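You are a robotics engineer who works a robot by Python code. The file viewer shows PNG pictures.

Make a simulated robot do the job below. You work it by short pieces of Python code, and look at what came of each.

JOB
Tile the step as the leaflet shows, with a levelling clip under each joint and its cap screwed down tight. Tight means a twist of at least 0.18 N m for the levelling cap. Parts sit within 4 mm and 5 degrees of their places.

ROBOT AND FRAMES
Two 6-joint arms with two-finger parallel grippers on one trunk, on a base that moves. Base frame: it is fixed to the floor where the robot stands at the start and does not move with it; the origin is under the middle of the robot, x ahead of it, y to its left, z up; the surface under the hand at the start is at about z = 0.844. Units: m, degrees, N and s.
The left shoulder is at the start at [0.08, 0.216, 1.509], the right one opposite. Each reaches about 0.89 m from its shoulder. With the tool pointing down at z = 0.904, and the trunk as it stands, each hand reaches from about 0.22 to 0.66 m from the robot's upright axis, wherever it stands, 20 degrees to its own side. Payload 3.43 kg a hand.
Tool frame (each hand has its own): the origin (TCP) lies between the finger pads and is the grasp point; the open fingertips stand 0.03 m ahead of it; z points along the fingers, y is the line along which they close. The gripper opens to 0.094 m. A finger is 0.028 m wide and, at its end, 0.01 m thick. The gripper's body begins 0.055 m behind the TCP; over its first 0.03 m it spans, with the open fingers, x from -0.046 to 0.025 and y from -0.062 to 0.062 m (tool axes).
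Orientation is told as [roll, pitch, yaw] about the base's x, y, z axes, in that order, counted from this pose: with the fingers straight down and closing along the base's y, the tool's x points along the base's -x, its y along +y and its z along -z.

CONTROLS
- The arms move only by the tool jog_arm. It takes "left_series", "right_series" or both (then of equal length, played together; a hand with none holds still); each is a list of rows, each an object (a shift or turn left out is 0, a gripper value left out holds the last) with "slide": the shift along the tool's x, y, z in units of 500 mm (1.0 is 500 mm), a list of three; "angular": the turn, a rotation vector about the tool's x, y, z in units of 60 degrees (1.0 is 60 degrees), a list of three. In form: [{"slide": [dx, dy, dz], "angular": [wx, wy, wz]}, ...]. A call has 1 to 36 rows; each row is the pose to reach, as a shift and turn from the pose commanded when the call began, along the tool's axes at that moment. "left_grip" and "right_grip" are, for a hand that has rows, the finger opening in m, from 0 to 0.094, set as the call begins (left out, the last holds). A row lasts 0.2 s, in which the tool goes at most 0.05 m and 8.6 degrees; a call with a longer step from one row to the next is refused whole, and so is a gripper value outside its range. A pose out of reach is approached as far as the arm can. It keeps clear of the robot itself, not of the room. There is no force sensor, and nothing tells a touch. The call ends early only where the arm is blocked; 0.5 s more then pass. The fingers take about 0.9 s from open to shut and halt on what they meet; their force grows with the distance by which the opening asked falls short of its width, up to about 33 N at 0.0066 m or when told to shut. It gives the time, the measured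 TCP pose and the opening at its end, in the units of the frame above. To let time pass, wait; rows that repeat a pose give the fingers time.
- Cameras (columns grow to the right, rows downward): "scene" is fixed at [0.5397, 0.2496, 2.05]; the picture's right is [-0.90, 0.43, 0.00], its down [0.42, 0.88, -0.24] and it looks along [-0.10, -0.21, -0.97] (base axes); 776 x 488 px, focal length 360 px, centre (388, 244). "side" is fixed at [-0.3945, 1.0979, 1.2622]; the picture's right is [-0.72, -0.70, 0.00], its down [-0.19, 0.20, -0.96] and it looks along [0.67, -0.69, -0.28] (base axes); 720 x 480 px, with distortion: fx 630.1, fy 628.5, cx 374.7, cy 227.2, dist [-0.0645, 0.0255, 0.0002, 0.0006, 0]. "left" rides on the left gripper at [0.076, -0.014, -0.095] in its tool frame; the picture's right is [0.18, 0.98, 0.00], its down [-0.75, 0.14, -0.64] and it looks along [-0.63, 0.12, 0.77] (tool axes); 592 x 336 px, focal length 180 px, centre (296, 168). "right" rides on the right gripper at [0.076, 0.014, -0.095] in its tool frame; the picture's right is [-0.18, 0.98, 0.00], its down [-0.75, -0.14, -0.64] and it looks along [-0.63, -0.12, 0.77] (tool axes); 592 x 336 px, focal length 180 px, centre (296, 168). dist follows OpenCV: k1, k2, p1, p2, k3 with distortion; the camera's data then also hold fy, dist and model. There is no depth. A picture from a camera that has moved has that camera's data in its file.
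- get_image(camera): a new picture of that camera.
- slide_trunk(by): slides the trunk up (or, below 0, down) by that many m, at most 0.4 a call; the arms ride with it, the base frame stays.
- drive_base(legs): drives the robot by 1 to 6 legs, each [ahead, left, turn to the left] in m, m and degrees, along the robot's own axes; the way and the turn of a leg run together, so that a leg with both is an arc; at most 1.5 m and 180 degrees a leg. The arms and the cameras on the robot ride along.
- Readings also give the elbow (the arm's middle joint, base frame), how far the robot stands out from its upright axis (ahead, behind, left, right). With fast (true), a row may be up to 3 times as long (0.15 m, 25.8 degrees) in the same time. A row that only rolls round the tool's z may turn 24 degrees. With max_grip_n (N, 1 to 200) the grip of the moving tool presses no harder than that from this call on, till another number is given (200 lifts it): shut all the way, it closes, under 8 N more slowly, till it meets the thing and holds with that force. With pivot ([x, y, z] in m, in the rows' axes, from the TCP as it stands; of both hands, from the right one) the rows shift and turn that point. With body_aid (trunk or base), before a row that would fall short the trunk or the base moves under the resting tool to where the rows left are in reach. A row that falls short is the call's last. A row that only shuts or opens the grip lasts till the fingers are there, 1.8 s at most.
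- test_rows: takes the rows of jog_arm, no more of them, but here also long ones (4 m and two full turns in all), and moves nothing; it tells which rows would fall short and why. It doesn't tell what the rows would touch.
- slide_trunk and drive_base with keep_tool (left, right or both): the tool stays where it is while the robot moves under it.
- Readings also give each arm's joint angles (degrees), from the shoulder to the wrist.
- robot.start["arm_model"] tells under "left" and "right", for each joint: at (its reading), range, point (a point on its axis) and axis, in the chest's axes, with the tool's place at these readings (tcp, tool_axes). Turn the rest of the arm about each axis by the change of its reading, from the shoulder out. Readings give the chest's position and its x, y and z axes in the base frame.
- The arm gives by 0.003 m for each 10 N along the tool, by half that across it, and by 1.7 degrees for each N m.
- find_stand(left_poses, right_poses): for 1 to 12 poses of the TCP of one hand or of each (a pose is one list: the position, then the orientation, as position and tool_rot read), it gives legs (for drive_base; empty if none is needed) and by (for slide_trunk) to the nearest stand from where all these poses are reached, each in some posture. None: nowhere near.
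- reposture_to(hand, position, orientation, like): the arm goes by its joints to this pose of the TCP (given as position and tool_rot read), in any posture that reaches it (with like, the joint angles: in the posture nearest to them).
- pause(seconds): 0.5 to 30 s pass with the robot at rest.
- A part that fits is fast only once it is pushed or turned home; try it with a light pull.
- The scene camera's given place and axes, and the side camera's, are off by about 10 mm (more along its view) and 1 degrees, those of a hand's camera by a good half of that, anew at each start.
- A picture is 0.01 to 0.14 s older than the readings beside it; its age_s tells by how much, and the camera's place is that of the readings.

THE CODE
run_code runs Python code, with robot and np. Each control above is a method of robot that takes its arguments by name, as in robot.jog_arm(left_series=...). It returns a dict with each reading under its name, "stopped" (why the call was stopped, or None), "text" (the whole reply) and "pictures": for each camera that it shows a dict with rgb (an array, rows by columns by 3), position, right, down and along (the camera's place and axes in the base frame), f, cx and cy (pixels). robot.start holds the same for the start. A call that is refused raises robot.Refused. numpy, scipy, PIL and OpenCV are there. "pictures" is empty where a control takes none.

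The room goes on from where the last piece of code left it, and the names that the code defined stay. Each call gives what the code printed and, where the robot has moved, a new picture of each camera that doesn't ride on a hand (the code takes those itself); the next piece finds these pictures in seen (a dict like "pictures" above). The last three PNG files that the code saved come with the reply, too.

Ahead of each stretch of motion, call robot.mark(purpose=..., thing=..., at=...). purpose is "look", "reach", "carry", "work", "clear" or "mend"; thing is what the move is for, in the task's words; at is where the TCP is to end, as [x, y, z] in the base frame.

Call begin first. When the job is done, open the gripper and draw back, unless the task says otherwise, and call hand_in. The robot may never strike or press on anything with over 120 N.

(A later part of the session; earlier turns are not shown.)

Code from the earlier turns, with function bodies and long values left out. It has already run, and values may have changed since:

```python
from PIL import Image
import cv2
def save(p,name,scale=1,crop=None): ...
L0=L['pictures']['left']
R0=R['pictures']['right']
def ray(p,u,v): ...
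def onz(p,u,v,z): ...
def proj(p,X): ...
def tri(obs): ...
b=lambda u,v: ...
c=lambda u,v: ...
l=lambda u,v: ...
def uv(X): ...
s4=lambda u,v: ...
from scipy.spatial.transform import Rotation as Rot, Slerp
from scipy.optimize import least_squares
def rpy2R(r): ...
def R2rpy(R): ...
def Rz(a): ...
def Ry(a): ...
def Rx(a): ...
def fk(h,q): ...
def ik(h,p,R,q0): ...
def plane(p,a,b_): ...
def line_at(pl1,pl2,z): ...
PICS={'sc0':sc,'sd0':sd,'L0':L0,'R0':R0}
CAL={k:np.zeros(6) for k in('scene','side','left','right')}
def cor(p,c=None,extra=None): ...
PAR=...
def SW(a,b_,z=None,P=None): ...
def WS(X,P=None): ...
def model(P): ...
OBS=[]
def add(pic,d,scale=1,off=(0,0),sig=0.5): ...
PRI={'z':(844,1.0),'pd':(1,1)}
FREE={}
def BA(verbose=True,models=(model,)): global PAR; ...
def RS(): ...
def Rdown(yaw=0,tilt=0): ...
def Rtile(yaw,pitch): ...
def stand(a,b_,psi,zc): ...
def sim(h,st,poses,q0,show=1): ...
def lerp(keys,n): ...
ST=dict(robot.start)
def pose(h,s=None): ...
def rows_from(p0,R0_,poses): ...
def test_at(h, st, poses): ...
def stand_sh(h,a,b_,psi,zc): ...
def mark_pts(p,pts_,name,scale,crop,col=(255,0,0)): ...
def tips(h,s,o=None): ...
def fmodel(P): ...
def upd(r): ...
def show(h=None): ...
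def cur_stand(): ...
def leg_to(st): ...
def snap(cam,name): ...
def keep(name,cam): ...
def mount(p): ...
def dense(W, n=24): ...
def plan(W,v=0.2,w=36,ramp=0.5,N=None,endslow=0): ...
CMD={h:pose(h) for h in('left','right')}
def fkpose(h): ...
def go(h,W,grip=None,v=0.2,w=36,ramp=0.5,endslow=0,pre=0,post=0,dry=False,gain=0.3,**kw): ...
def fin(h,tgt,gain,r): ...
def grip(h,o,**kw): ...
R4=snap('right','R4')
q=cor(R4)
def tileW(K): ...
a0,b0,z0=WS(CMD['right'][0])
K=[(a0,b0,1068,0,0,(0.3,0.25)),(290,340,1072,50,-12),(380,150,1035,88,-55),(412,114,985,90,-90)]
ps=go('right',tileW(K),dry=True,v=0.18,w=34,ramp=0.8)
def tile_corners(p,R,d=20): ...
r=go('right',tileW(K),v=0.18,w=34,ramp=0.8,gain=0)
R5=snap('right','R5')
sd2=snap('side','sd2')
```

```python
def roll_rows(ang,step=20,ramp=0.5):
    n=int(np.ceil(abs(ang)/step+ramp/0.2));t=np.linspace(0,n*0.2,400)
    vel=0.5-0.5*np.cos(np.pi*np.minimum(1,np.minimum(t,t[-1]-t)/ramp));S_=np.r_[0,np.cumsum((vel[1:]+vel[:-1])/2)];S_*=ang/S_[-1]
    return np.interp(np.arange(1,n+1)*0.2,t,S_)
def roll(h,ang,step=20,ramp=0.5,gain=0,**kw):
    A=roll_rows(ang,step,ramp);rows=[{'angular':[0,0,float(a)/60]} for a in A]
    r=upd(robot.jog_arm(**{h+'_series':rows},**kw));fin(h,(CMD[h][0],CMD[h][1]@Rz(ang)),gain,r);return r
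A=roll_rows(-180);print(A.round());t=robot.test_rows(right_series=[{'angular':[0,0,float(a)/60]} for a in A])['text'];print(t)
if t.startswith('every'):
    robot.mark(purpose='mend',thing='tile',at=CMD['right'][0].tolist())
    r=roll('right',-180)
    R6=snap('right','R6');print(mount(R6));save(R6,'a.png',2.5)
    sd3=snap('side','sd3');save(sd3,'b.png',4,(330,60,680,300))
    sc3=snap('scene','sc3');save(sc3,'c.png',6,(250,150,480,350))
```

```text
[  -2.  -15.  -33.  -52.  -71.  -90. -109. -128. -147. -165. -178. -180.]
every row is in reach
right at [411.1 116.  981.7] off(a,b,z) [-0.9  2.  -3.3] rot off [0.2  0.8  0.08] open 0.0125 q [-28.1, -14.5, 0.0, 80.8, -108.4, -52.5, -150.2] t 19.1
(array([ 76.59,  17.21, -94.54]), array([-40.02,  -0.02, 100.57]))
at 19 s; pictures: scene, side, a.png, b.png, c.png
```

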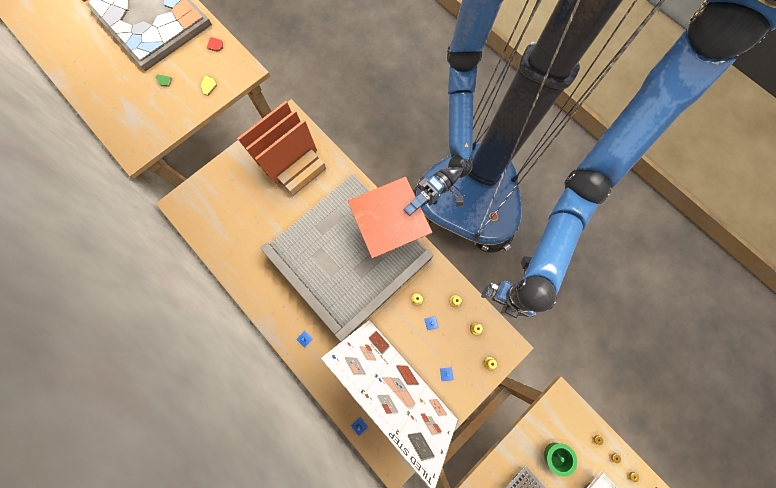

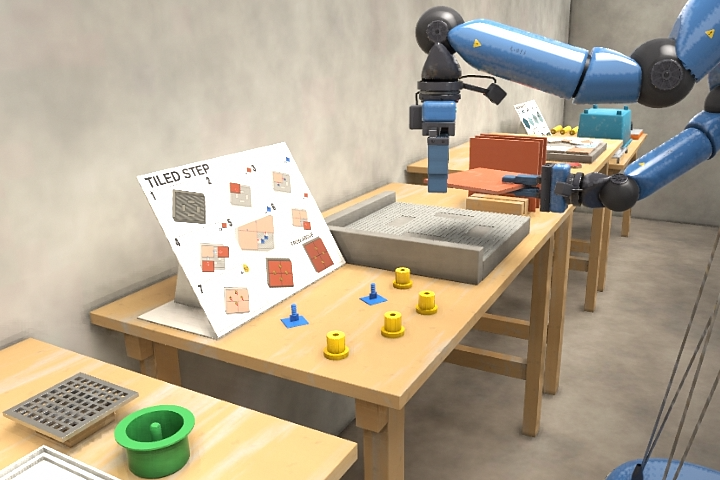

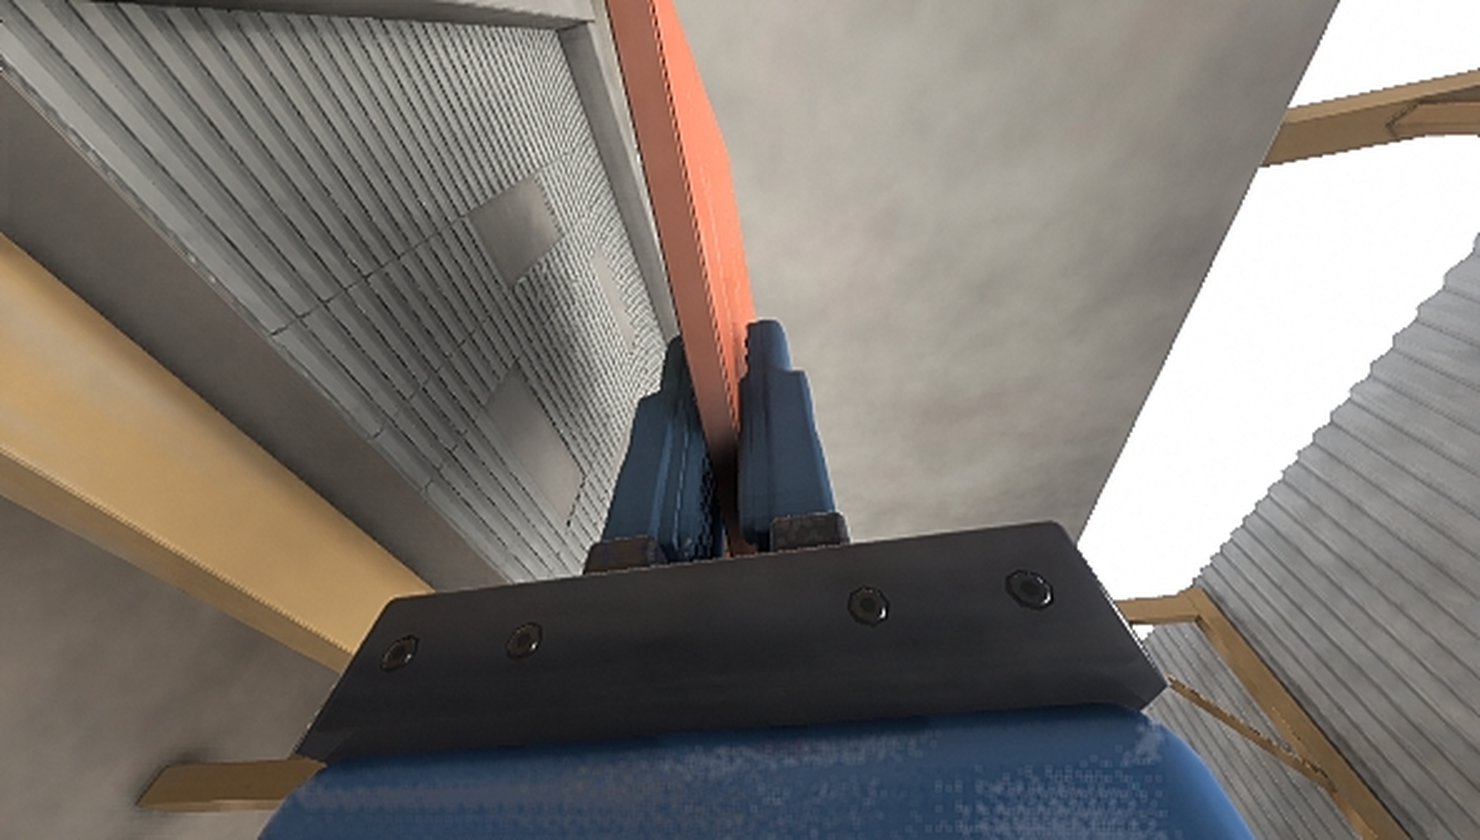

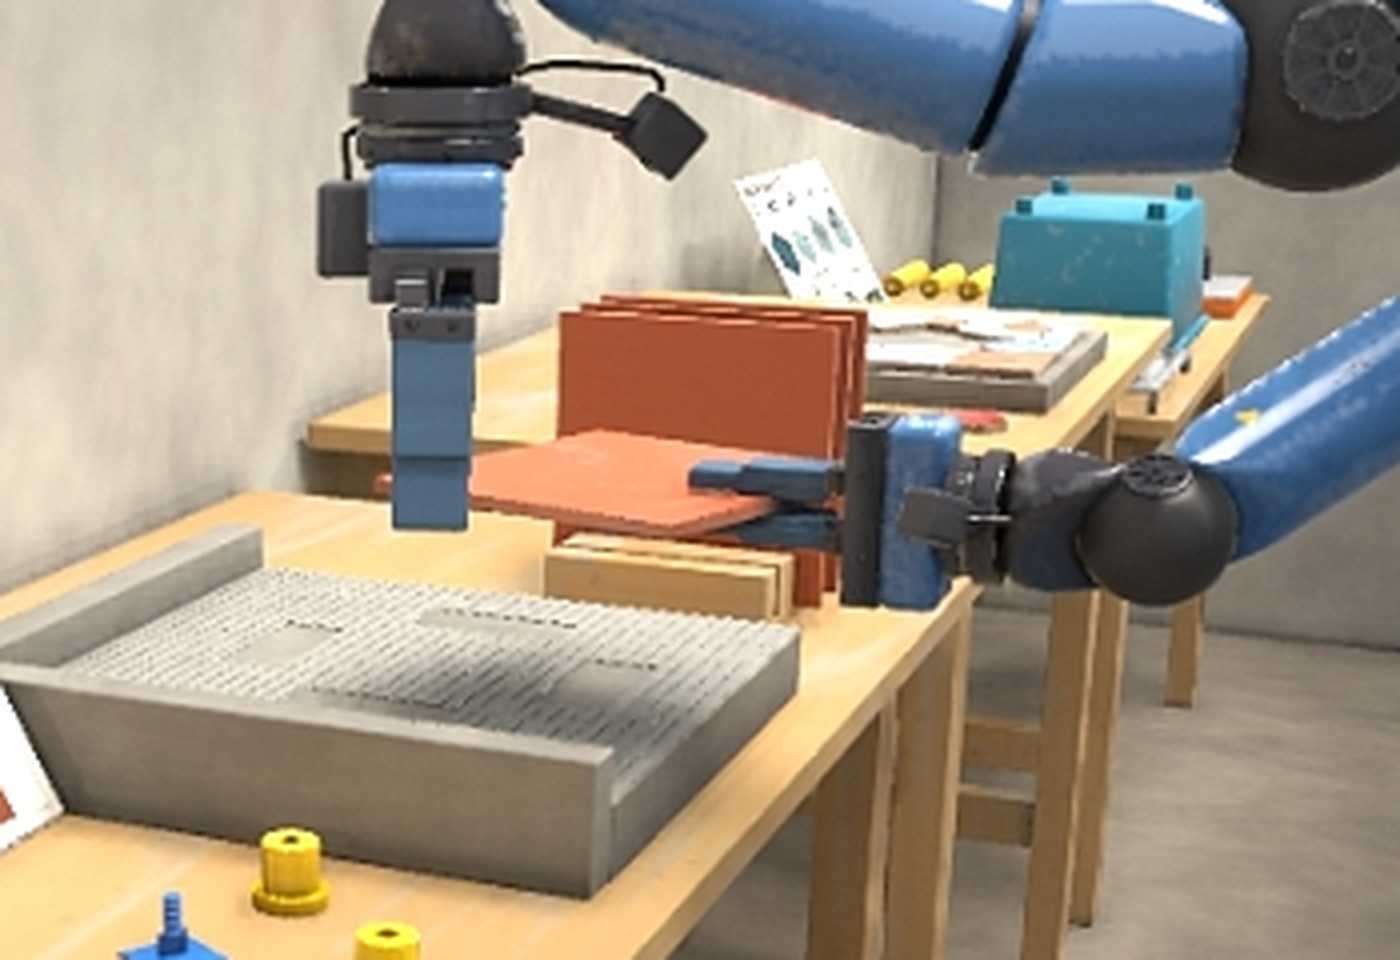

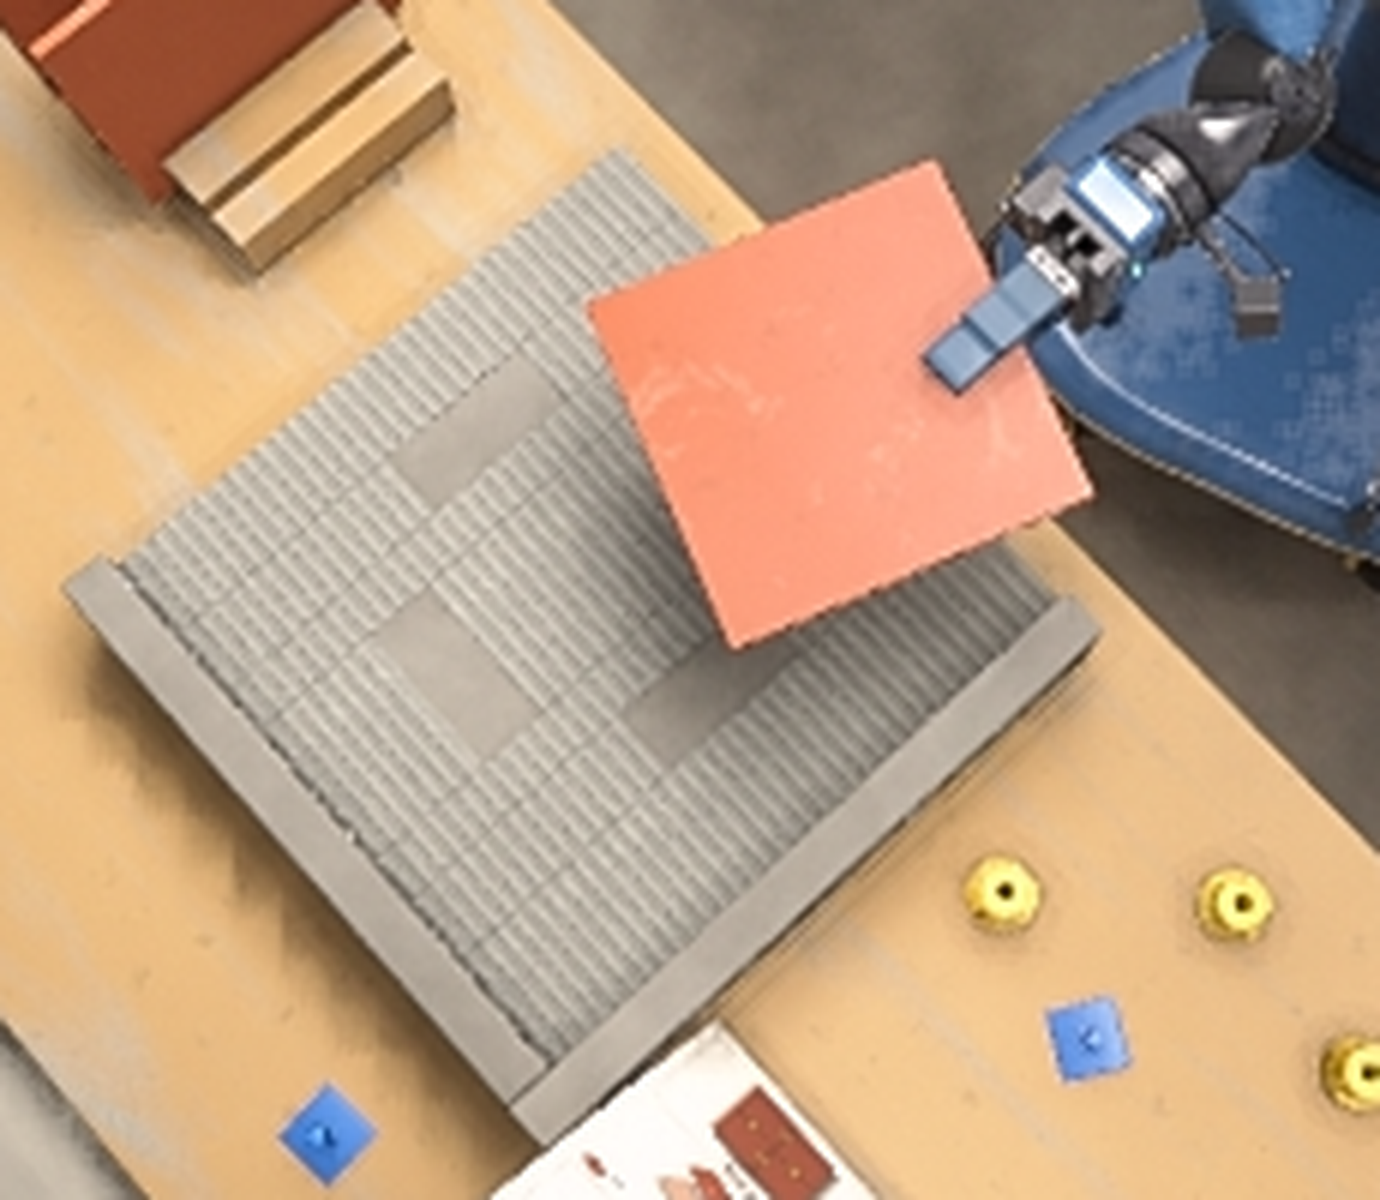

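```python
from scipy.ndimage import map_coordinates
def redness(rgb):
    a=rgb.astype(float);return a[...,0]-1.35*a[...,1]+0.35*a[...,2]
def lum(rgb): return rgb.astype(float)@np.array([.3,.59,.11])
def edge_pts(q,img,X0,X1,n=30,win=3.0,sign=0,tr=(0.08,0.92),out=None):
    # subpixel edge points near projected segment; out: a 3D point on the outer side; sign: +1 if img rises outward, -1 if falls
    res=[]
    for t in np.linspace(*tr,n):
        X=X0+(X1-X0)*t;p=proj(q,X);d=proj(q,X+(X1-X0)*0.01)-p;d/=np.linalg.norm(d);nn=np.array([-d[1],d[0]])
        if out is not None and (proj(q,X+out*0.002)-p)@nn<0: nn=-nn
        if not(2<p[0]<img.shape[1]-2 and 2<p[1]<img.shape[0]-2) or (X-q['position'])@q['along']<0.01: continue
        s=np.arange(-win-1,win+1.01,0.25);pr=0
        for k in(-1,-.5,0,.5,1):
            c=p[None]+s[:,None]*nn+k*d;pr=pr+map_coordinates(img,[c[:,1]-.5,c[:,0]-.5],order=1,mode='nearest')/5
        g=pr[4:]-pr[:-4];sg=s[2:-2];g=np.abs(g) if sign==0 else g*sign
        i=np.argmax(g)
        if i<2 or i>len(g)-3 or g[i]<=0: continue
        lo,hi=max(0,i-4),min(len(g),i+5);w=np.clip(g[lo:hi]-0.3*g[i],0,None)
        res.append((p+nn*(w@sg[lo:hi])/w.sum(),g[i]))
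    return res
def tile_pts(x,z,size=200):
    c,s=np.cos(np.radians(x[2])),np.sin(np.radians(x[2]));h=size/2
    return [SW(x[0]+da*c-db*s,x[1]+da*s+db*c,z) for da,db in((-h,-h),(-h,h),(h,h),(h,-h))]  # far-left, far-right, near-right, near-left; x[2]>0 = turned left
def fit_tile(pics,x0,ztop,size=200,edges=(0,1,2,3),win=3,fitsize=False,th=8,f=redness,minG=12):
    x=np.r_[np.array(x0,float),size]
    for it in range(3):
        D=[]
        for p in pics:
            q=cor(p);img=f(p['rgb']);C=tile_pts(x,ztop,x[3]);cen=np.mean(C,0)
            for e in edges:
                mid=(C[e]+C[(e+1)%4])/2;o=(mid-cen)/np.linalg.norm(mid-cen);zz=ztop-th if (q['position']-mid)@o>0 else ztop
                Ce=tile_pts(x,zz,x[3])
                for pt,g in edge_pts(q,img,Ce[e],Ce[(e+1)%4],win=win if it==0 else 2,sign=-1,out=o):
                    if g>minG: D.append((e,onz(q,*pt,zz/1000),zz))
        def res(y):
            sz=y[3] if fitsize else size;C=tile_pts(y,0,sz);r=[]
            for e,X,zz in D:
                d=(C[(e+1)%4]-C[e])[:2];d/=np.linalg.norm(d);v=(X-C[e])[:2];r.append((d[1]*v[0]-d[0]*v[1])*1000)
            return np.r_[r,(y-x)*1e-3]
        s=least_squares(res,x,loss='cauchy',f_scale=0.7);x=s.x
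    r=s.fun[:-4];E=np.array([d[0] for d in D])
    print('tile a,b,yaw,size',x.round(2),'edge res',[(e,int((E==e).sum()),round(float(np.median(r[E==e])),2)) for e in edges if (E==e).any()])
    return x
C=[WS(onz(cor(sc3),250+u/6,150+v/6,0.985)) for u,v in((736,651),(586,304),(935,159),(1096,494))];print(np.round(C,1))
x=fit_tile([sc3],(*np.mean(C,0)[:2],-19),985,fitsize=True)
print(WS(pose('right')[0]),WS(fkpose('right')[0]))
mark_pts(cor(sc3),tile_pts(x,985)+tips('right',ST),'a.png',8,(330,160,470,270),(0,255,0));
```

```text
[[209.8  79.7 985. ]
 [274.9 267.4 985. ]
 [462.6 204.1 985. ]
 [397.7  16.5 985. ]]
tile a,b,yaw,size [336.21 142.86 -18.84 199.38] edge res [(0, 30, -0.79), (1, 30, 0.66), (2, 25, -0.72), (3, 30, 0.36)]
[411.1171 115.9601 981.7   ] [411.4131 115.6191 982.8151]
at 19 s; pictures: a.png
```

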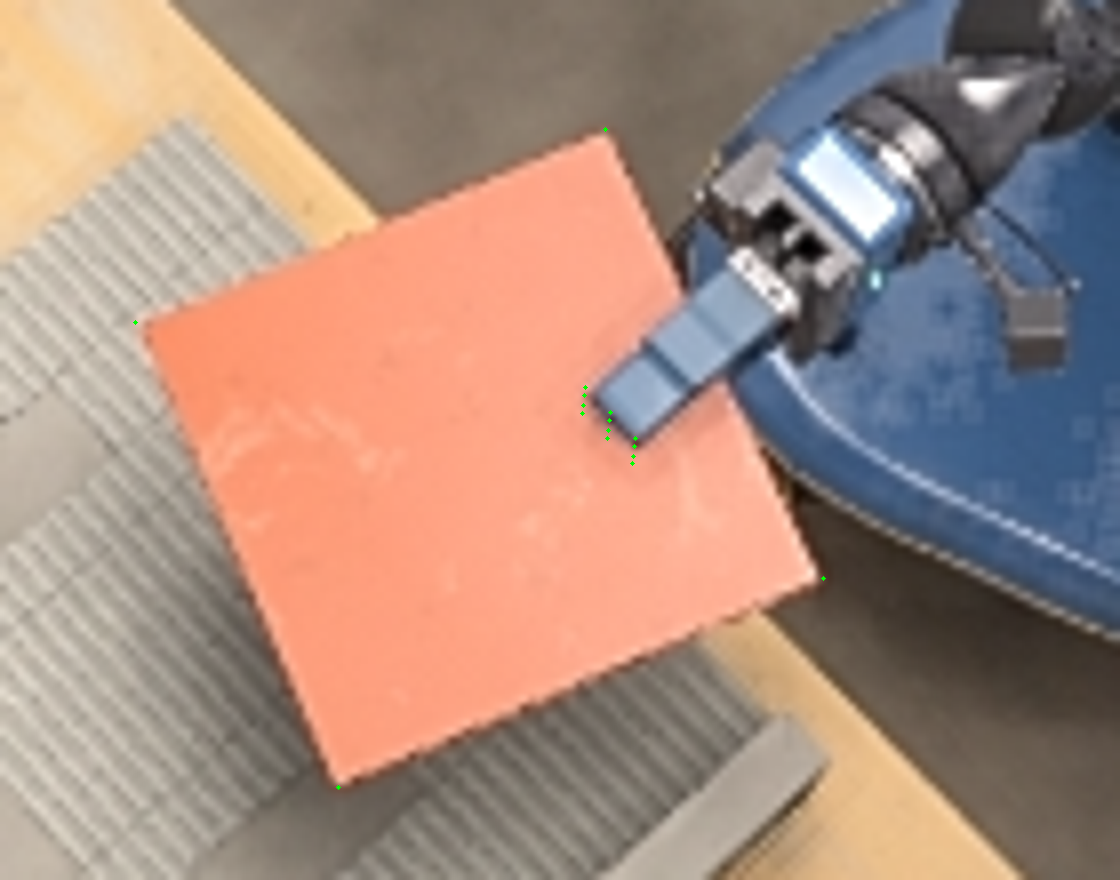

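```python
def overlay(p,name,scale,crop,segs,col=(0,255,0),gamma=1.0):
    q=cor(p);a=(255*(p['rgb']/255.)**gamma).astype(np.uint8)
    im=np.array(Image.fromarray(a).crop(crop).resize((int((crop[2]-crop[0])*scale),int((crop[3]-crop[1])*scale)),Image.BICUBIC))
    for X0,X1 in segs:
        n=max(2,int(np.linalg.norm(X1-X0)/0.005))
        for t in np.linspace(0,1,n):
            X=X0+(X1-X0)*t
            if (X-q['position'])@q['along']<0.01: continue
            u,v=(proj(q,X)-crop[:2])*scale
            if abs(u)<5000 and abs(v)<5000: cv2.circle(im,(int(round(u-.5)),int(round(v-.5))),1,col,-1)
    if name: Image.fromarray(im).save(name)
    return im
def step_segs():
    P=PAR;k=P['z']+P['kh'];w=P['kw'];La,Lb=P['La'],P['Lb']
    s=[(SW(0,0),SW(La,0)),(SW(0,0),SW(0,Lb)),(SW(La,0),SW(La,Lb)),(SW(0,Lb),SW(La,Lb)),(SW(0,0,k),SW(La,0,k)),(SW(0,0,k),SW(0,Lb,k)),(SW(La,-w,P['zt']),SW(La,Lb,P['zt'])),(SW(La,0,k),SW(La,0,P['zt']))]
    M=model(P)
    for n in'1234':
        c_=[M['p'+n+t] for t in('fl','fr','nr','nl')];s+=[(c_[i],c_[(i+1)%4]) for i in range(4)]
    return s
overlay(R5,'a.png',5.5,(320,0,592,240),step_segs(),gamma=0.7);overlay(R6,'b.png',5.5,(0,0,290,245),step_segs(),gamma=0.7);
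```

```text
at 19 s; pictures: a.png, b.png
```

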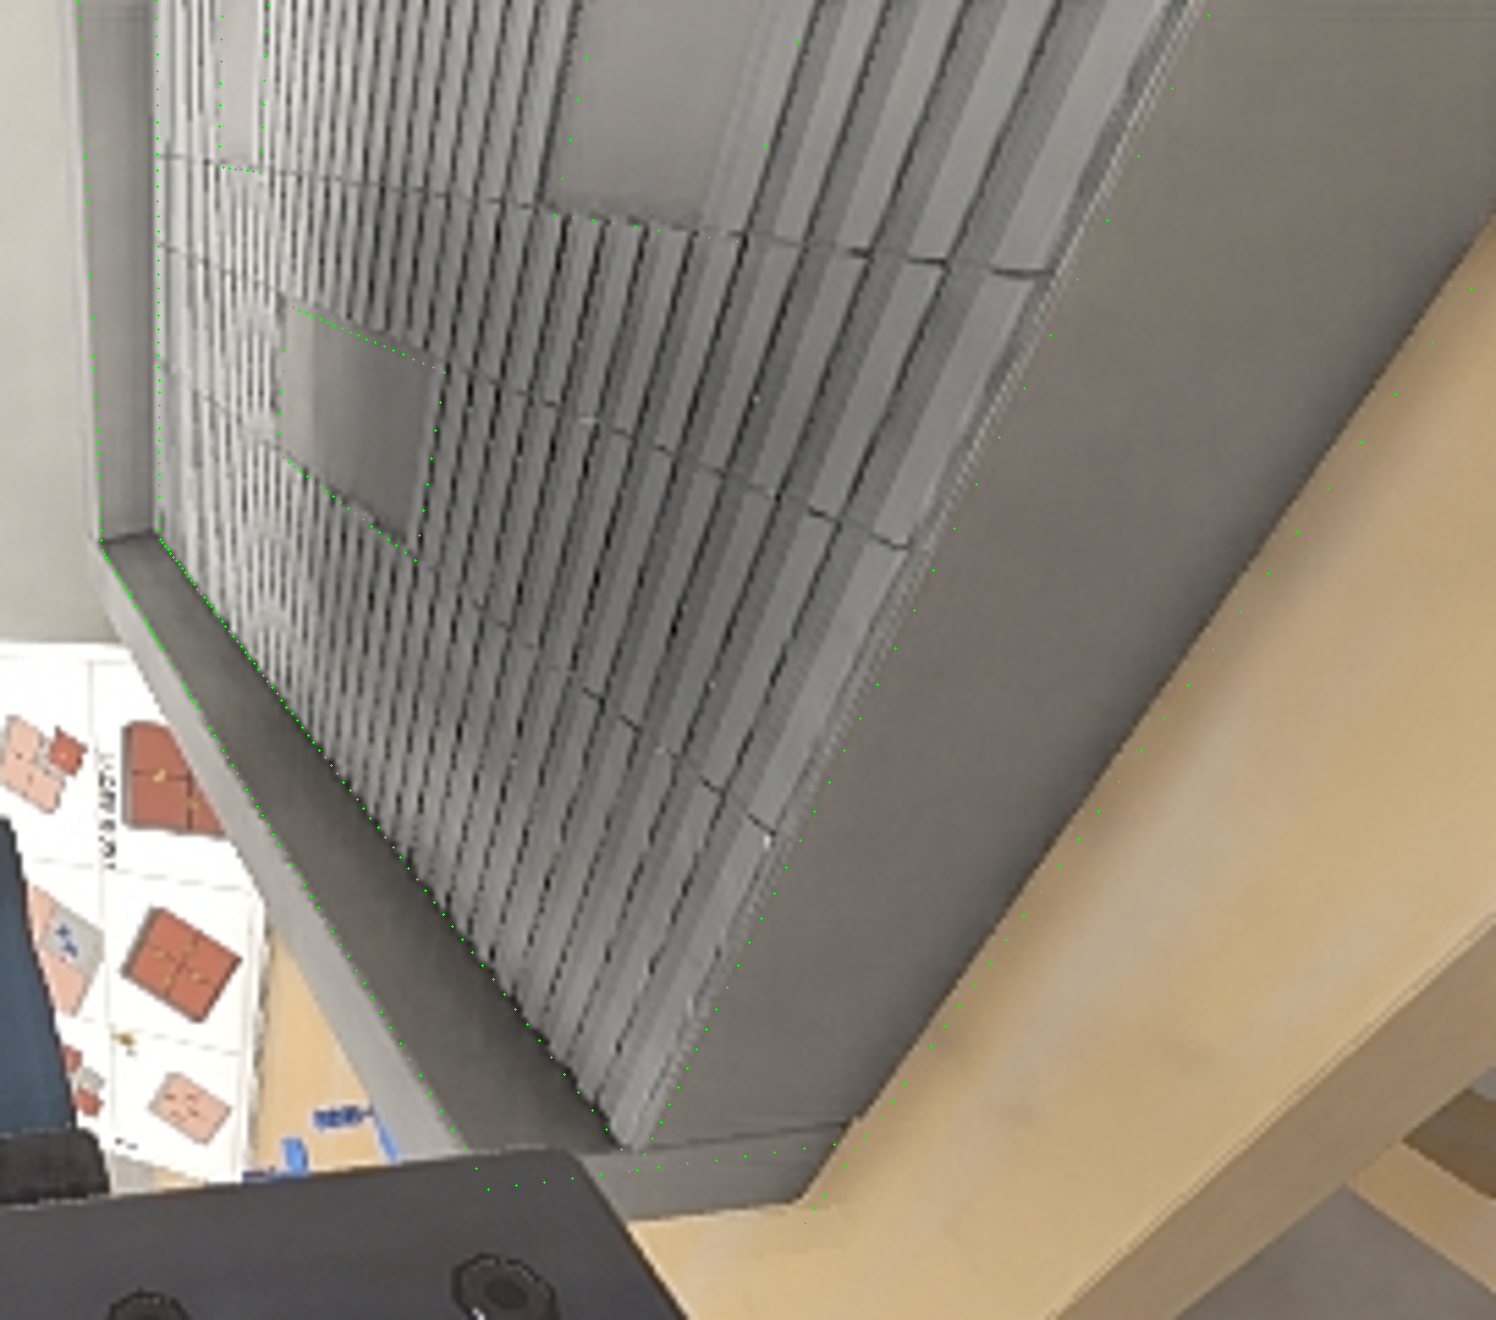

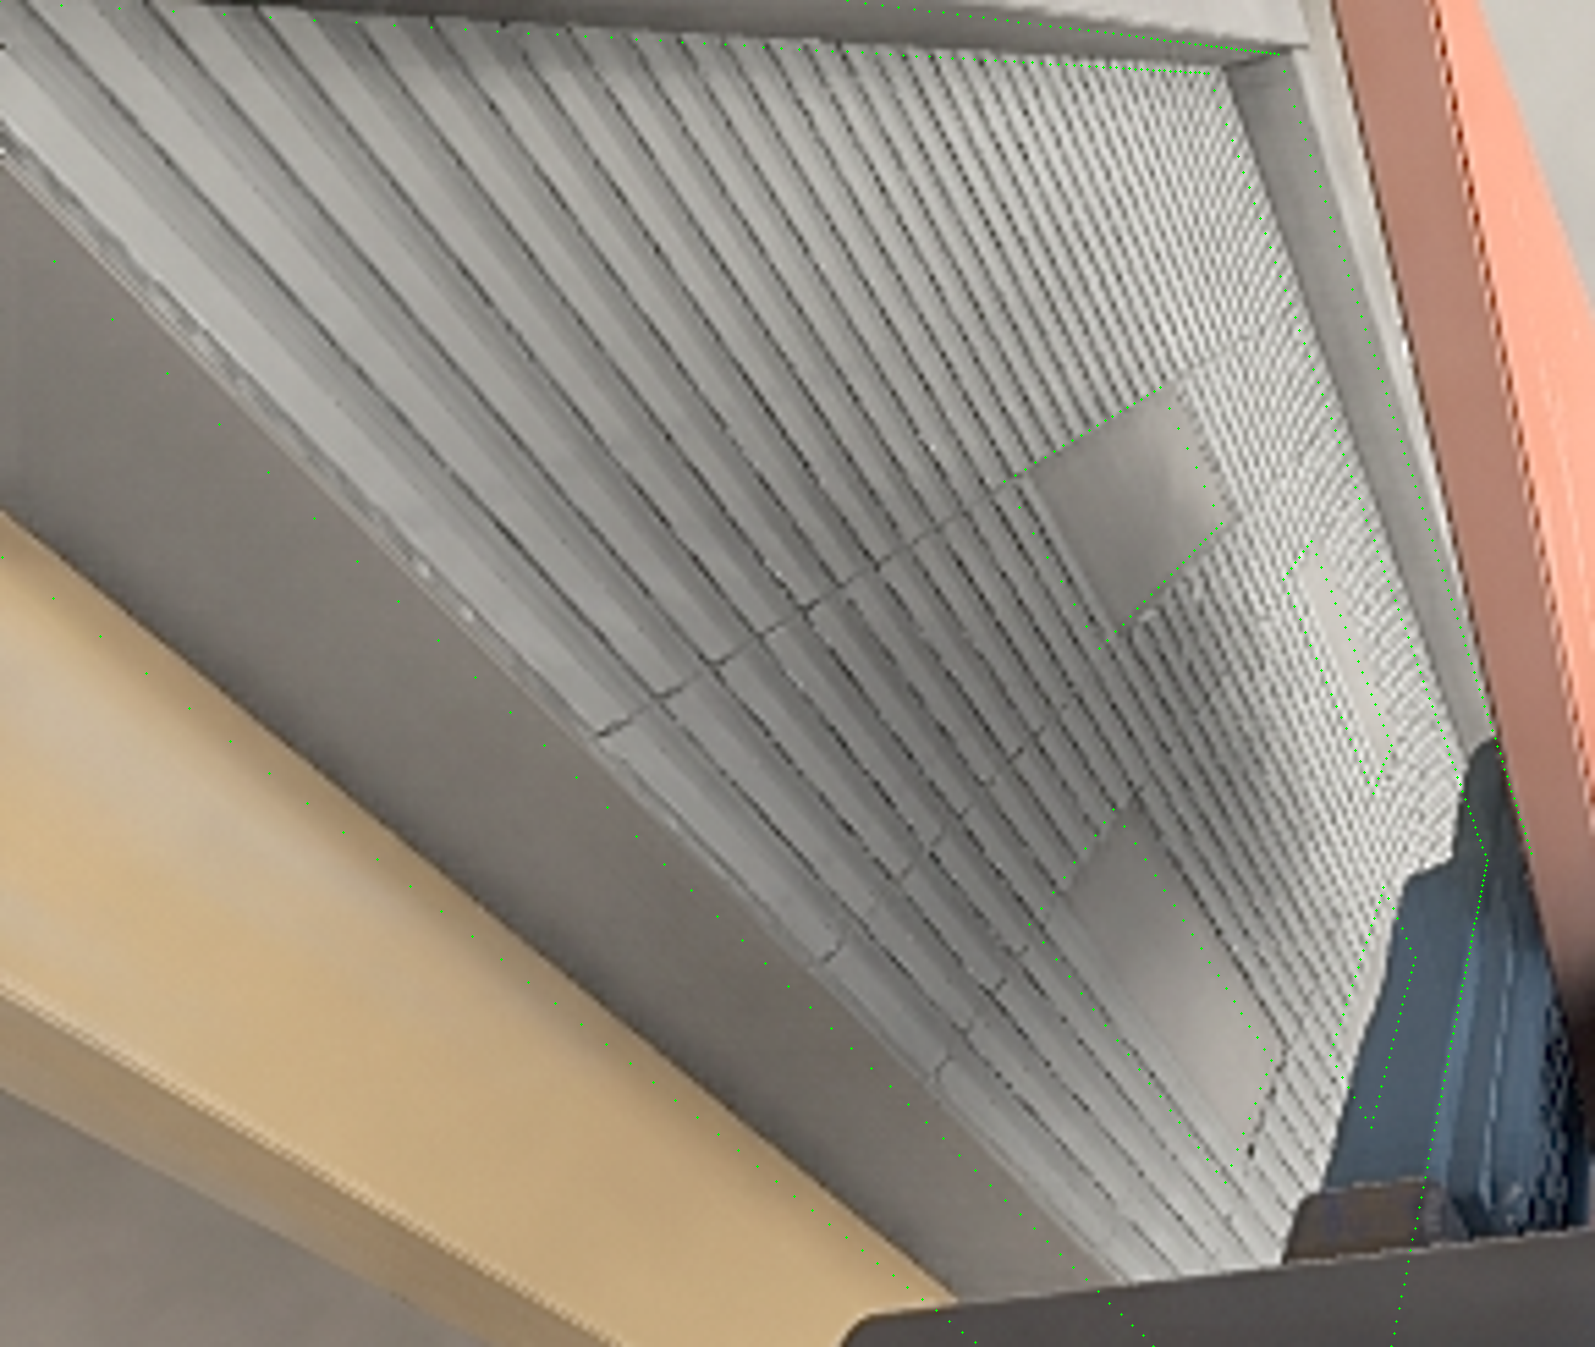

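```python
MT={'right':(np.array([.0757,.014,-.0954]),Rot.from_euler('xyz',[-39.95,0.05,100.68],degrees=True).as_matrix()),
    'left':(np.array([.0757,-.014,-.0954]),Rot.from_euler('xyz',[-40.0,0.0,79.32],degrees=True).as_matrix())}
def smooth_pic(p):
    if 'raw' in p: return
    h=p['cam'];A=np.array([p['right'],p['down'],p['along']]).T;p['raw']=(p['position'].copy(),A)
    Rc=Rot.from_matrix(A).as_matrix()@MT[h][1].T;pc=p['position']-Rc@MT[h][0]
    pt,Rt=p['tool'];pm=(pc+pt)/2;Rm=Rot.from_matrix([Rc,Rt]).mean().as_matrix();p['est']=(pm,Rm)
    p['position']=pm+Rm@MT[h][0];p['right'],p['down'],p['along']=(Rm@MT[h][1]).T
for p in PICS.values():
    if p['cam'] in MT: smooth_pic(p)
def snap(cam,name):
    r=robot.get_image(camera=cam);p=r['pictures'][cam];p['cam']=cam
    if cam in MT: p['tool']=pose(cam);p['open']=ST[cam+'_opening'];smooth_pic(p)
    PICS[name]=p;return p
FING={'L0':(*L0['est'],0.094),'R0':(*R0['est'],0.094),'R6':(*R6['est'],0.0125)}
def model2(P):
    M={};f=lambda a,b_,zz:SW(a,b_,zz,P)
    for i in range(1,7): M['n%d'%i]=f(P['La'],P['b%d'%i],P['z']-P['pd'])
    M['n0']=f(P['La'],0,P['z']-P['pd']);M['n0b']=f(P['La'],0,P['zt'])
    p,R,o=FING['R6'];M['R6top']=p+R@np.array([0,.0145,.0297])
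    return M
PRI['pd']=(2.5,1.0);MODELS=[model,fmodel,model2]
OBS[:]=[o for o in OBS if not(o[0]=='R2' and o[1]=='oct')]
add('R5',dict(ic=(157,531),ict=(101,541),n0=(640,1148),n0b=(856,1120),nlb=(797,1198),n1=(778,836),n2=(914,551),n3=(1054,272),e3=(157,154),e2=(157,243),p2fr=(284,302),p2fl=(275,447),p2nl=(420,552),p2nr=(446,368),p4fl=(545,207)),5.5,(320,0),0.6)
add('R6',dict(ic=(1225,66),ict=(1305,46),n1=(595,739),n2=(819,966),n3=(934,1078),p2fl=(1178,380),p2fr=(1240,524),p2nr=(1110,640),p2nl=(1013,477),p4fl=(1141,790)),5.5,(0,0),0.6)
add('sc3',dict(R6top=(615,421)),8,(330,160),0.3)
import inspect
SIGP=np.array([.7,.7,.7,.1,.1,.1])
def BA(verbose=True,models=None):
    models=models or MODELS;keys=list(PAR)
    def allM(P):
        M={}
        for m in models: M.update(m(P))
        return M
    M=allM(PAR)
    fn=sorted({o[1] for o in OBS if o[1] not in M});fn=[n for n in fn if sum(o[1]==n for o in OBS)>1]
    for n in fn:
        if n not in FREE: FREE[n]=tri([(cor(PICS[o[0]]),o[2],o[3]) for o in OBS if o[1]==n])[0]
    ob=[o for o in OBS if o[1] in M or o[1] in fn]
    cams=list(CAL);pics=sorted({o[0] for o in ob});hp=[p for p in pics if PICS[p]['cam'] in MT]
    x0=np.r_[[PAR[k] for k in keys],np.concatenate([CAL[c] for c in cams]),np.zeros(6*len(hp)),np.concatenate([FREE[n]*1000 for n in fn])]
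    byp={p:[o for o in ob if o[0]==p] for p in pics}
    def un(x):
        i=len(keys);P=dict(zip(keys,x[:i]));C={c:x[i+6*j:i+6*j+6] for j,c in enumerate(cams)};i+=24
        E={p:x[i+6*j:i+6*j+6] for j,p in enumerate(hp)};i+=6*len(hp)
        return P,C,E,{n:x[i+3*j:i+3*j+3]/1000 for j,n in enumerate(fn)}
    def errs(p,C,E,M):
        o=byp[p];X=np.array([M[k[1]] for k in o]);e=proj(cor(PICS[p],C[PICS[p]['cam']],E.get(p)),X)
        own=np.array([k[1][:len(p)]==p and k[1] not in FREE for k in o])
        if own.any(): e[own]=proj(cor(PICS[p],C[PICS[p]['cam']]),X[own])
        return e-np.array([k[2:4] for k in o])
    def f(x):
        P,C,E,F=un(x);M=allM(P);M.update(F);r=[]
        for p in pics: r.append((errs(p,C,E,M)/np.array([k[4] for k in byp[p]])[:,None]).ravel())
        for c_ in cams: r.append(C[c_]/(np.array([7,7,12,.7,.7,.7]) if c_ in('scene','side') else np.array([4,4,6,.5,.5,.5])))
        for p in hp: r.append(E[p]/SIGP)
        r.append([(P[k]-v[0])/v[1] for k,v in PRI.items()]);r.append((x[:len(keys)]-x0[:len(keys)])/200)
        return np.concatenate(r)
    s=least_squares(f,x0,loss='soft_l1',f_scale=1.5,max_nfev=25)
    P,C,E,F=un(s.x);PAR.update(P);CAL.update(C);FREE.update(F)
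    for p in hp: PICS[p]['E']=E[p]
    sdv=np.sqrt(np.diag(np.linalg.pinv(s.jac.T@s.jac)))
    if verbose:
        print({k:'%.1f±%.1f'%(P[k],sdv[i]) for i,k in enumerate(keys)})
        for j,c_ in enumerate(cams): print(c_,C[c_].round(2),sdv[len(keys)+6*j:len(keys)+6*j+6].round(2))
        M=allM(P);M.update(F)
        for p in pics:
            e=errs(p,C,E,M)
            print(p,'rms %.2f'%np.sqrt(np.mean(e**2)),E[p].round(1) if p in E else '',{o[1]:v.round(1).tolist() for o,v in zip(byp[p],e) if np.linalg.norm(v)>1.7})
        for n in fn: print(n,WS(F[n]).round(1),end='; ')
        print()
BA()
x=fit_tile([sc3],x[:3],985,fitsize=True);print(WS(R6['est'][0]),WS(R5['est'][0]))
```

```text
{'ox': '661.1±0.8', 'oy': '184.3±0.7', 'yaw': '16.7±0.1', 'z': '845.0±0.6', 'La': '379.3±0.8', 'Lb': '379.9±0.8', 'kh': '29.0±0.5', 'kw': '28.5±0.4', 'zt': '802.5±0.8', 'b1': '78.4±0.4', 'b2': '121.6±0.5', 'b3': '152.4±0.5', 'b4': '250.9±0.6', 'b5': '281.9±0.7', 'b6': '324.3±0.7', 'a1': '78.4±0.5', 'a2': '121.2±0.5', 'a3': '151.5±0.4', 'a4': '252.4±0.7', 'a5': '282.1±0.7', 'a6': '329.1±0.9', 'pd': '1.2±0.5', 'fw': '13.6±0.2', 'ft': '29.5±0.5', 'fi': '0.8±0.3'}
scene [ 6.3  -2.03  8.65 -0.5   0.17  0.22] [4.73 4.38 2.31 0.21 0.23 0.1 ]
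side [ 4.68 -1.62  3.11  0.12 -0.34  0.59] [2.42 2.87 2.95 0.11 0.1  0.1 ]
left [-0.32  4.29 -2.29 -0.91 -0.26  0.24] [0.52 0.65 0.91 0.2  0.17 0.11]
right [ 2.3  -3.76  3.49  0.18  0.1   0.47] [0.3  0.38 0.74 0.09 0.09 0.08]
L0 rms 0.51 [ 0.2 -0.   0.2  0.   0.   0.1] {'fri': [-1.8, -0.3]}
L1 rms 0.24 [-0.2  0.3 -0.3 -0.  -0.  -0. ] {}
R0 rms 0.57 [-0.1  0.1  0.7  0.1  0.  -0.1] {}
R2 rms 0.55 [ 0.   0.1 -0.4 -0.  -0.   0. ] {'ict': [2.0, -0.5]}
R5 rms 0.63 [-0.4 -0.1 -0.7  0.   0.   0. ] {}
R6 rms 1.04 [-0.6 -0.2 -0.  -0.  -0.1 -0. ] {'ict': [-2.1, 0.4], 'p2nr': [1.8, 0.3], 'p2nl': [2.5, -0.7], 'p4fl': [-1.1, 1.5]}
sc0 rms 0.72  {'p3fl': [1.6, 0.8], 'p4fl': [0.3, 1.8], 'p4fr': [-0.7, 2.1]}
sc1 rms 0.85  {'p2nl': [2.0, 1.4], 'p2fl': [1.7, 2.3]}
sc3 rms 0.29  {}
sd0 rms 0.37  {'fro': [-1.8, -0.2]}
cap1 [244.7 -95.9 835. ]; cap2 [ 337.4 -189.6  834.2]; cap3 [ 323.1 -301.1  833.9]; cap4 [ 276.9 -409.3  833.8]; clipA [ 225.5 -187.   802.5]; clipB [ 148.  -338.   801.1]; clipC [-122.9   62.2  798. ]; leaftr [ -70.6  -39.4 1067.4]; t1tf [ 151.8  509.3 1011.3]; t1tn [ 351.4  508.  1015.2]; t4tn [ 350.8  645.3 1012.7]; tnl [ 420.1 -474.7  796.3]; tnr [419.5 798.6 799.6]; 
tile a,b,yaw,size [337.13 144.11 -19.05 200.21] edge res [(0, 30, -0.68), (1, 30, 0.8), (2, 25, -0.79), (3, 30, 0.16)]
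[411.4914 114.6985 983.3035] [410.5282 113.8966 982.6759]
at 19 s; pictures: none, as the robot has not moved
```

```python
pT=np.array([411.3,114.8]);off=pT-x[:2];dy=-x[2]
def rot2(a): a=np.radians(a);return np.array([[np.cos(a),-np.sin(a)],[np.sin(a),np.cos(a)]])
tcp=np.array([338,108])+rot2(dy)@off;print(tcp)
Rlay=Rz(dy)@CMD['right'][1];print(R2rpy(RS().T@CMD['right'][1]),CMD['right'][1].round(3))
Rlay=Rtile(-90+dy,90);print(Rlay.round(3))
for zc in(1400,1385):
    st=(np.r_[cur_stand()[0][:2],zc/1000],cur_stand()[1])
    p1=SW(*tcp,849.5);ps=plan([(CMD['right'][0]-[0,0,1.5088-zc/1000],CMD['right'][1]),(p1,Rlay)])+plan([(p1,Rlay),(p1-Rlay[:,2]*0.065,Rlay)])
    Q=sim('right',st,ps,ST['right_joint angles'],2)
    sim('right',st,[(SW(470,108,877),Rdown(180)),(SW(214,100,877),Rdown(180))],[0,0,0,100,0,-100,-150])
```

```text
[417.6747 104.4946]
[ 90.       0.     -90.0986] [[-0.286  0.     0.958]
 [ 0.958 -0.     0.286]
 [ 0.     1.     0.   ]]
[[-0.585  0.     0.811]
 [ 0.811  0.     0.585]
 [ 0.     1.    -0.   ]]
0 [413. 113. 875.] [ -28.  -14.   80. -110.  -53. -149.] err 0.0 elb [ 0.03 -0.24  1.04] wr [ 0.27 -0.11  0.88]
2 [415. 109. 863.] [ -23.  -16.   79. -124.  -43. -137.] err 0.0 elb [ 0.02 -0.24  1.04] wr [ 0.26 -0.14  0.86]
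4 [418. 105. 850.] [ -16.  -17.   76. -147.  -35. -118.] err 0.0 elb [ 0.01 -0.23  1.04] wr [ 0.26 -0.17  0.85]
6 [421. 106. 850.] [ -15.  -17.   77. -149.  -35. -116.] err 0.0 elb [ 0.01 -0.23  1.04] wr [ 0.26 -0.17  0.85]
8 [460. 119. 850.] [ -20.  -22.   80. -143.  -38. -120.] err 0.0 elb [-0.02 -0.25  1.05] wr [ 0.21 -0.17  0.85]
10 [479. 126. 850.] [ -24.  -25.   81. -140.  -41. -123.] err 0.0 elb [-0.03 -0.26  1.06] wr [ 0.19 -0.17  0.85]
0 [470. 108. 877.] [ -10.   -2.  107.   -0. -105. -150.] err 0.0 elb [ 0.1  -0.21  1.04] wr [ 0.41 -0.16  1.08]
1 [214. 100. 877.] [   2.   41.   43.   -0.  -84. -162.] err 0.0 elb [ 0.34 -0.23  1.15] wr [ 0.66 -0.24  1.08]
0 [413. 113. 861.] [ -28.  -14.   80. -110.  -53. -149.] err 0.0 elb [ 0.03 -0.24  1.02] wr [ 0.27 -0.11  0.86]
2 [415. 109. 855.] [ -23.  -17.   81. -123.  -42. -139.] err 0.0 elb [ 0.02 -0.24  1.03] wr [ 0.26 -0.14  0.86]
4 [418. 105. 850.] [ -16.  -18.   81. -145.  -32. -121.] err 0.0 elb [ 0.01 -0.24  1.03] wr [ 0.26 -0.17  0.85]
6 [421. 106. 850.] [ -15.  -19.   81. -147.  -32. -119.] err 0.0 elb [ 0.   -0.24  1.03] wr [ 0.26 -0.17  0.85]
8 [460. 119. 850.] [ -20.  -24.   84. -141.  -36. -123.] err 0.0 elb [-0.03 -0.25  1.04] wr [ 0.21 -0.17  0.85]
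10 [479. 126. 850.] [ -24.  -26.   86. -138.  -39. -125.] err 0.0 elb [-0.04 -0.27  1.04] wr [ 0.19 -0.17  0.85]
0 [470. 108. 877.] [ -10.   -2.  109.   -0. -108. -150.] err 0.0 elb [ 0.11 -0.21  1.02] wr [ 0.41 -0.16  1.08]
1 [214. 100. 877.] [   2.   40.   48.   -0.  -88. -162.] err 0.0 elb [ 0.34 -0.23  1.13] wr [ 0.66 -0.24  1.08]
at 19 s; pictures: none, as the robot has not moved
```

```python
def trunk(by,keep=None):
    z0=ST['chest position'][2]
    r=upd(robot.slide_trunk(by=by,**({'keep_tool':keep} if keep else {})))
    for h in('left','right'):
        if keep not in(h,'both'): CMD[h]=(CMD[h][0]+[0,0,by],CMD[h][1])
    print('trunk',z0,'->',ST['chest position'][2],ST['trunk travel left (down, up)']);return r
robot.mark(purpose='carry',thing='tile',at=SW(*tcp,849.5).tolist())
trunk(-0.108);fin('right',CMD['right'],0,{'stopped':None})
r=go('right',[(SW(tcp[0],tcp[1]+1,866),Rlay),(SW(*tcp,850),Rlay)],v=0.04,w=25,gain=0)
R7=snap('right','R7');print(WS(R7['est'][0]));save(R7,'a.png',2.5)
sd4=snap('side','sd4');save(sd4,'b.png',6,(400,170,620,310))
sc4=snap('scene','sc4');save(sc4,'c.png',6,(250,150,480,350));x=fit_tile([sc4],(338,108,0),853)
```

```text
trunk 1.5077 -> 1.4009 [-0.732, 0.108]
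right at [414.4 113.5 876.3] off(a,b,z) [ 1.6  0.4 -0.7] rot off [0.1  0.4  0.17] open 0.0125 q [-28.0, -14.5, 0.0, 80.6, -109.2, -52.6, -149.7] t 20.9
right at [416.6 105.3 850.3] off(a,b,z) [-1.1  0.8  0.3] rot off [-0.19 -0.07  0.13] open 0.0125 q [-14.5, -16.8, 0.0, 76.4, -150.4, -34.0, -115.3] t 23.5
[416.796  105.9441 850.7376]
tile a,b,yaw,size [337.09 110.47  -0.21 200.  ] edge res [(0, 30, -0.03), (1, 30, 0.1), (2, 24, -0.13), (3, 30, 0.11)]
at 24 s; pictures: scene, side, a.png, b.png, c.png
```

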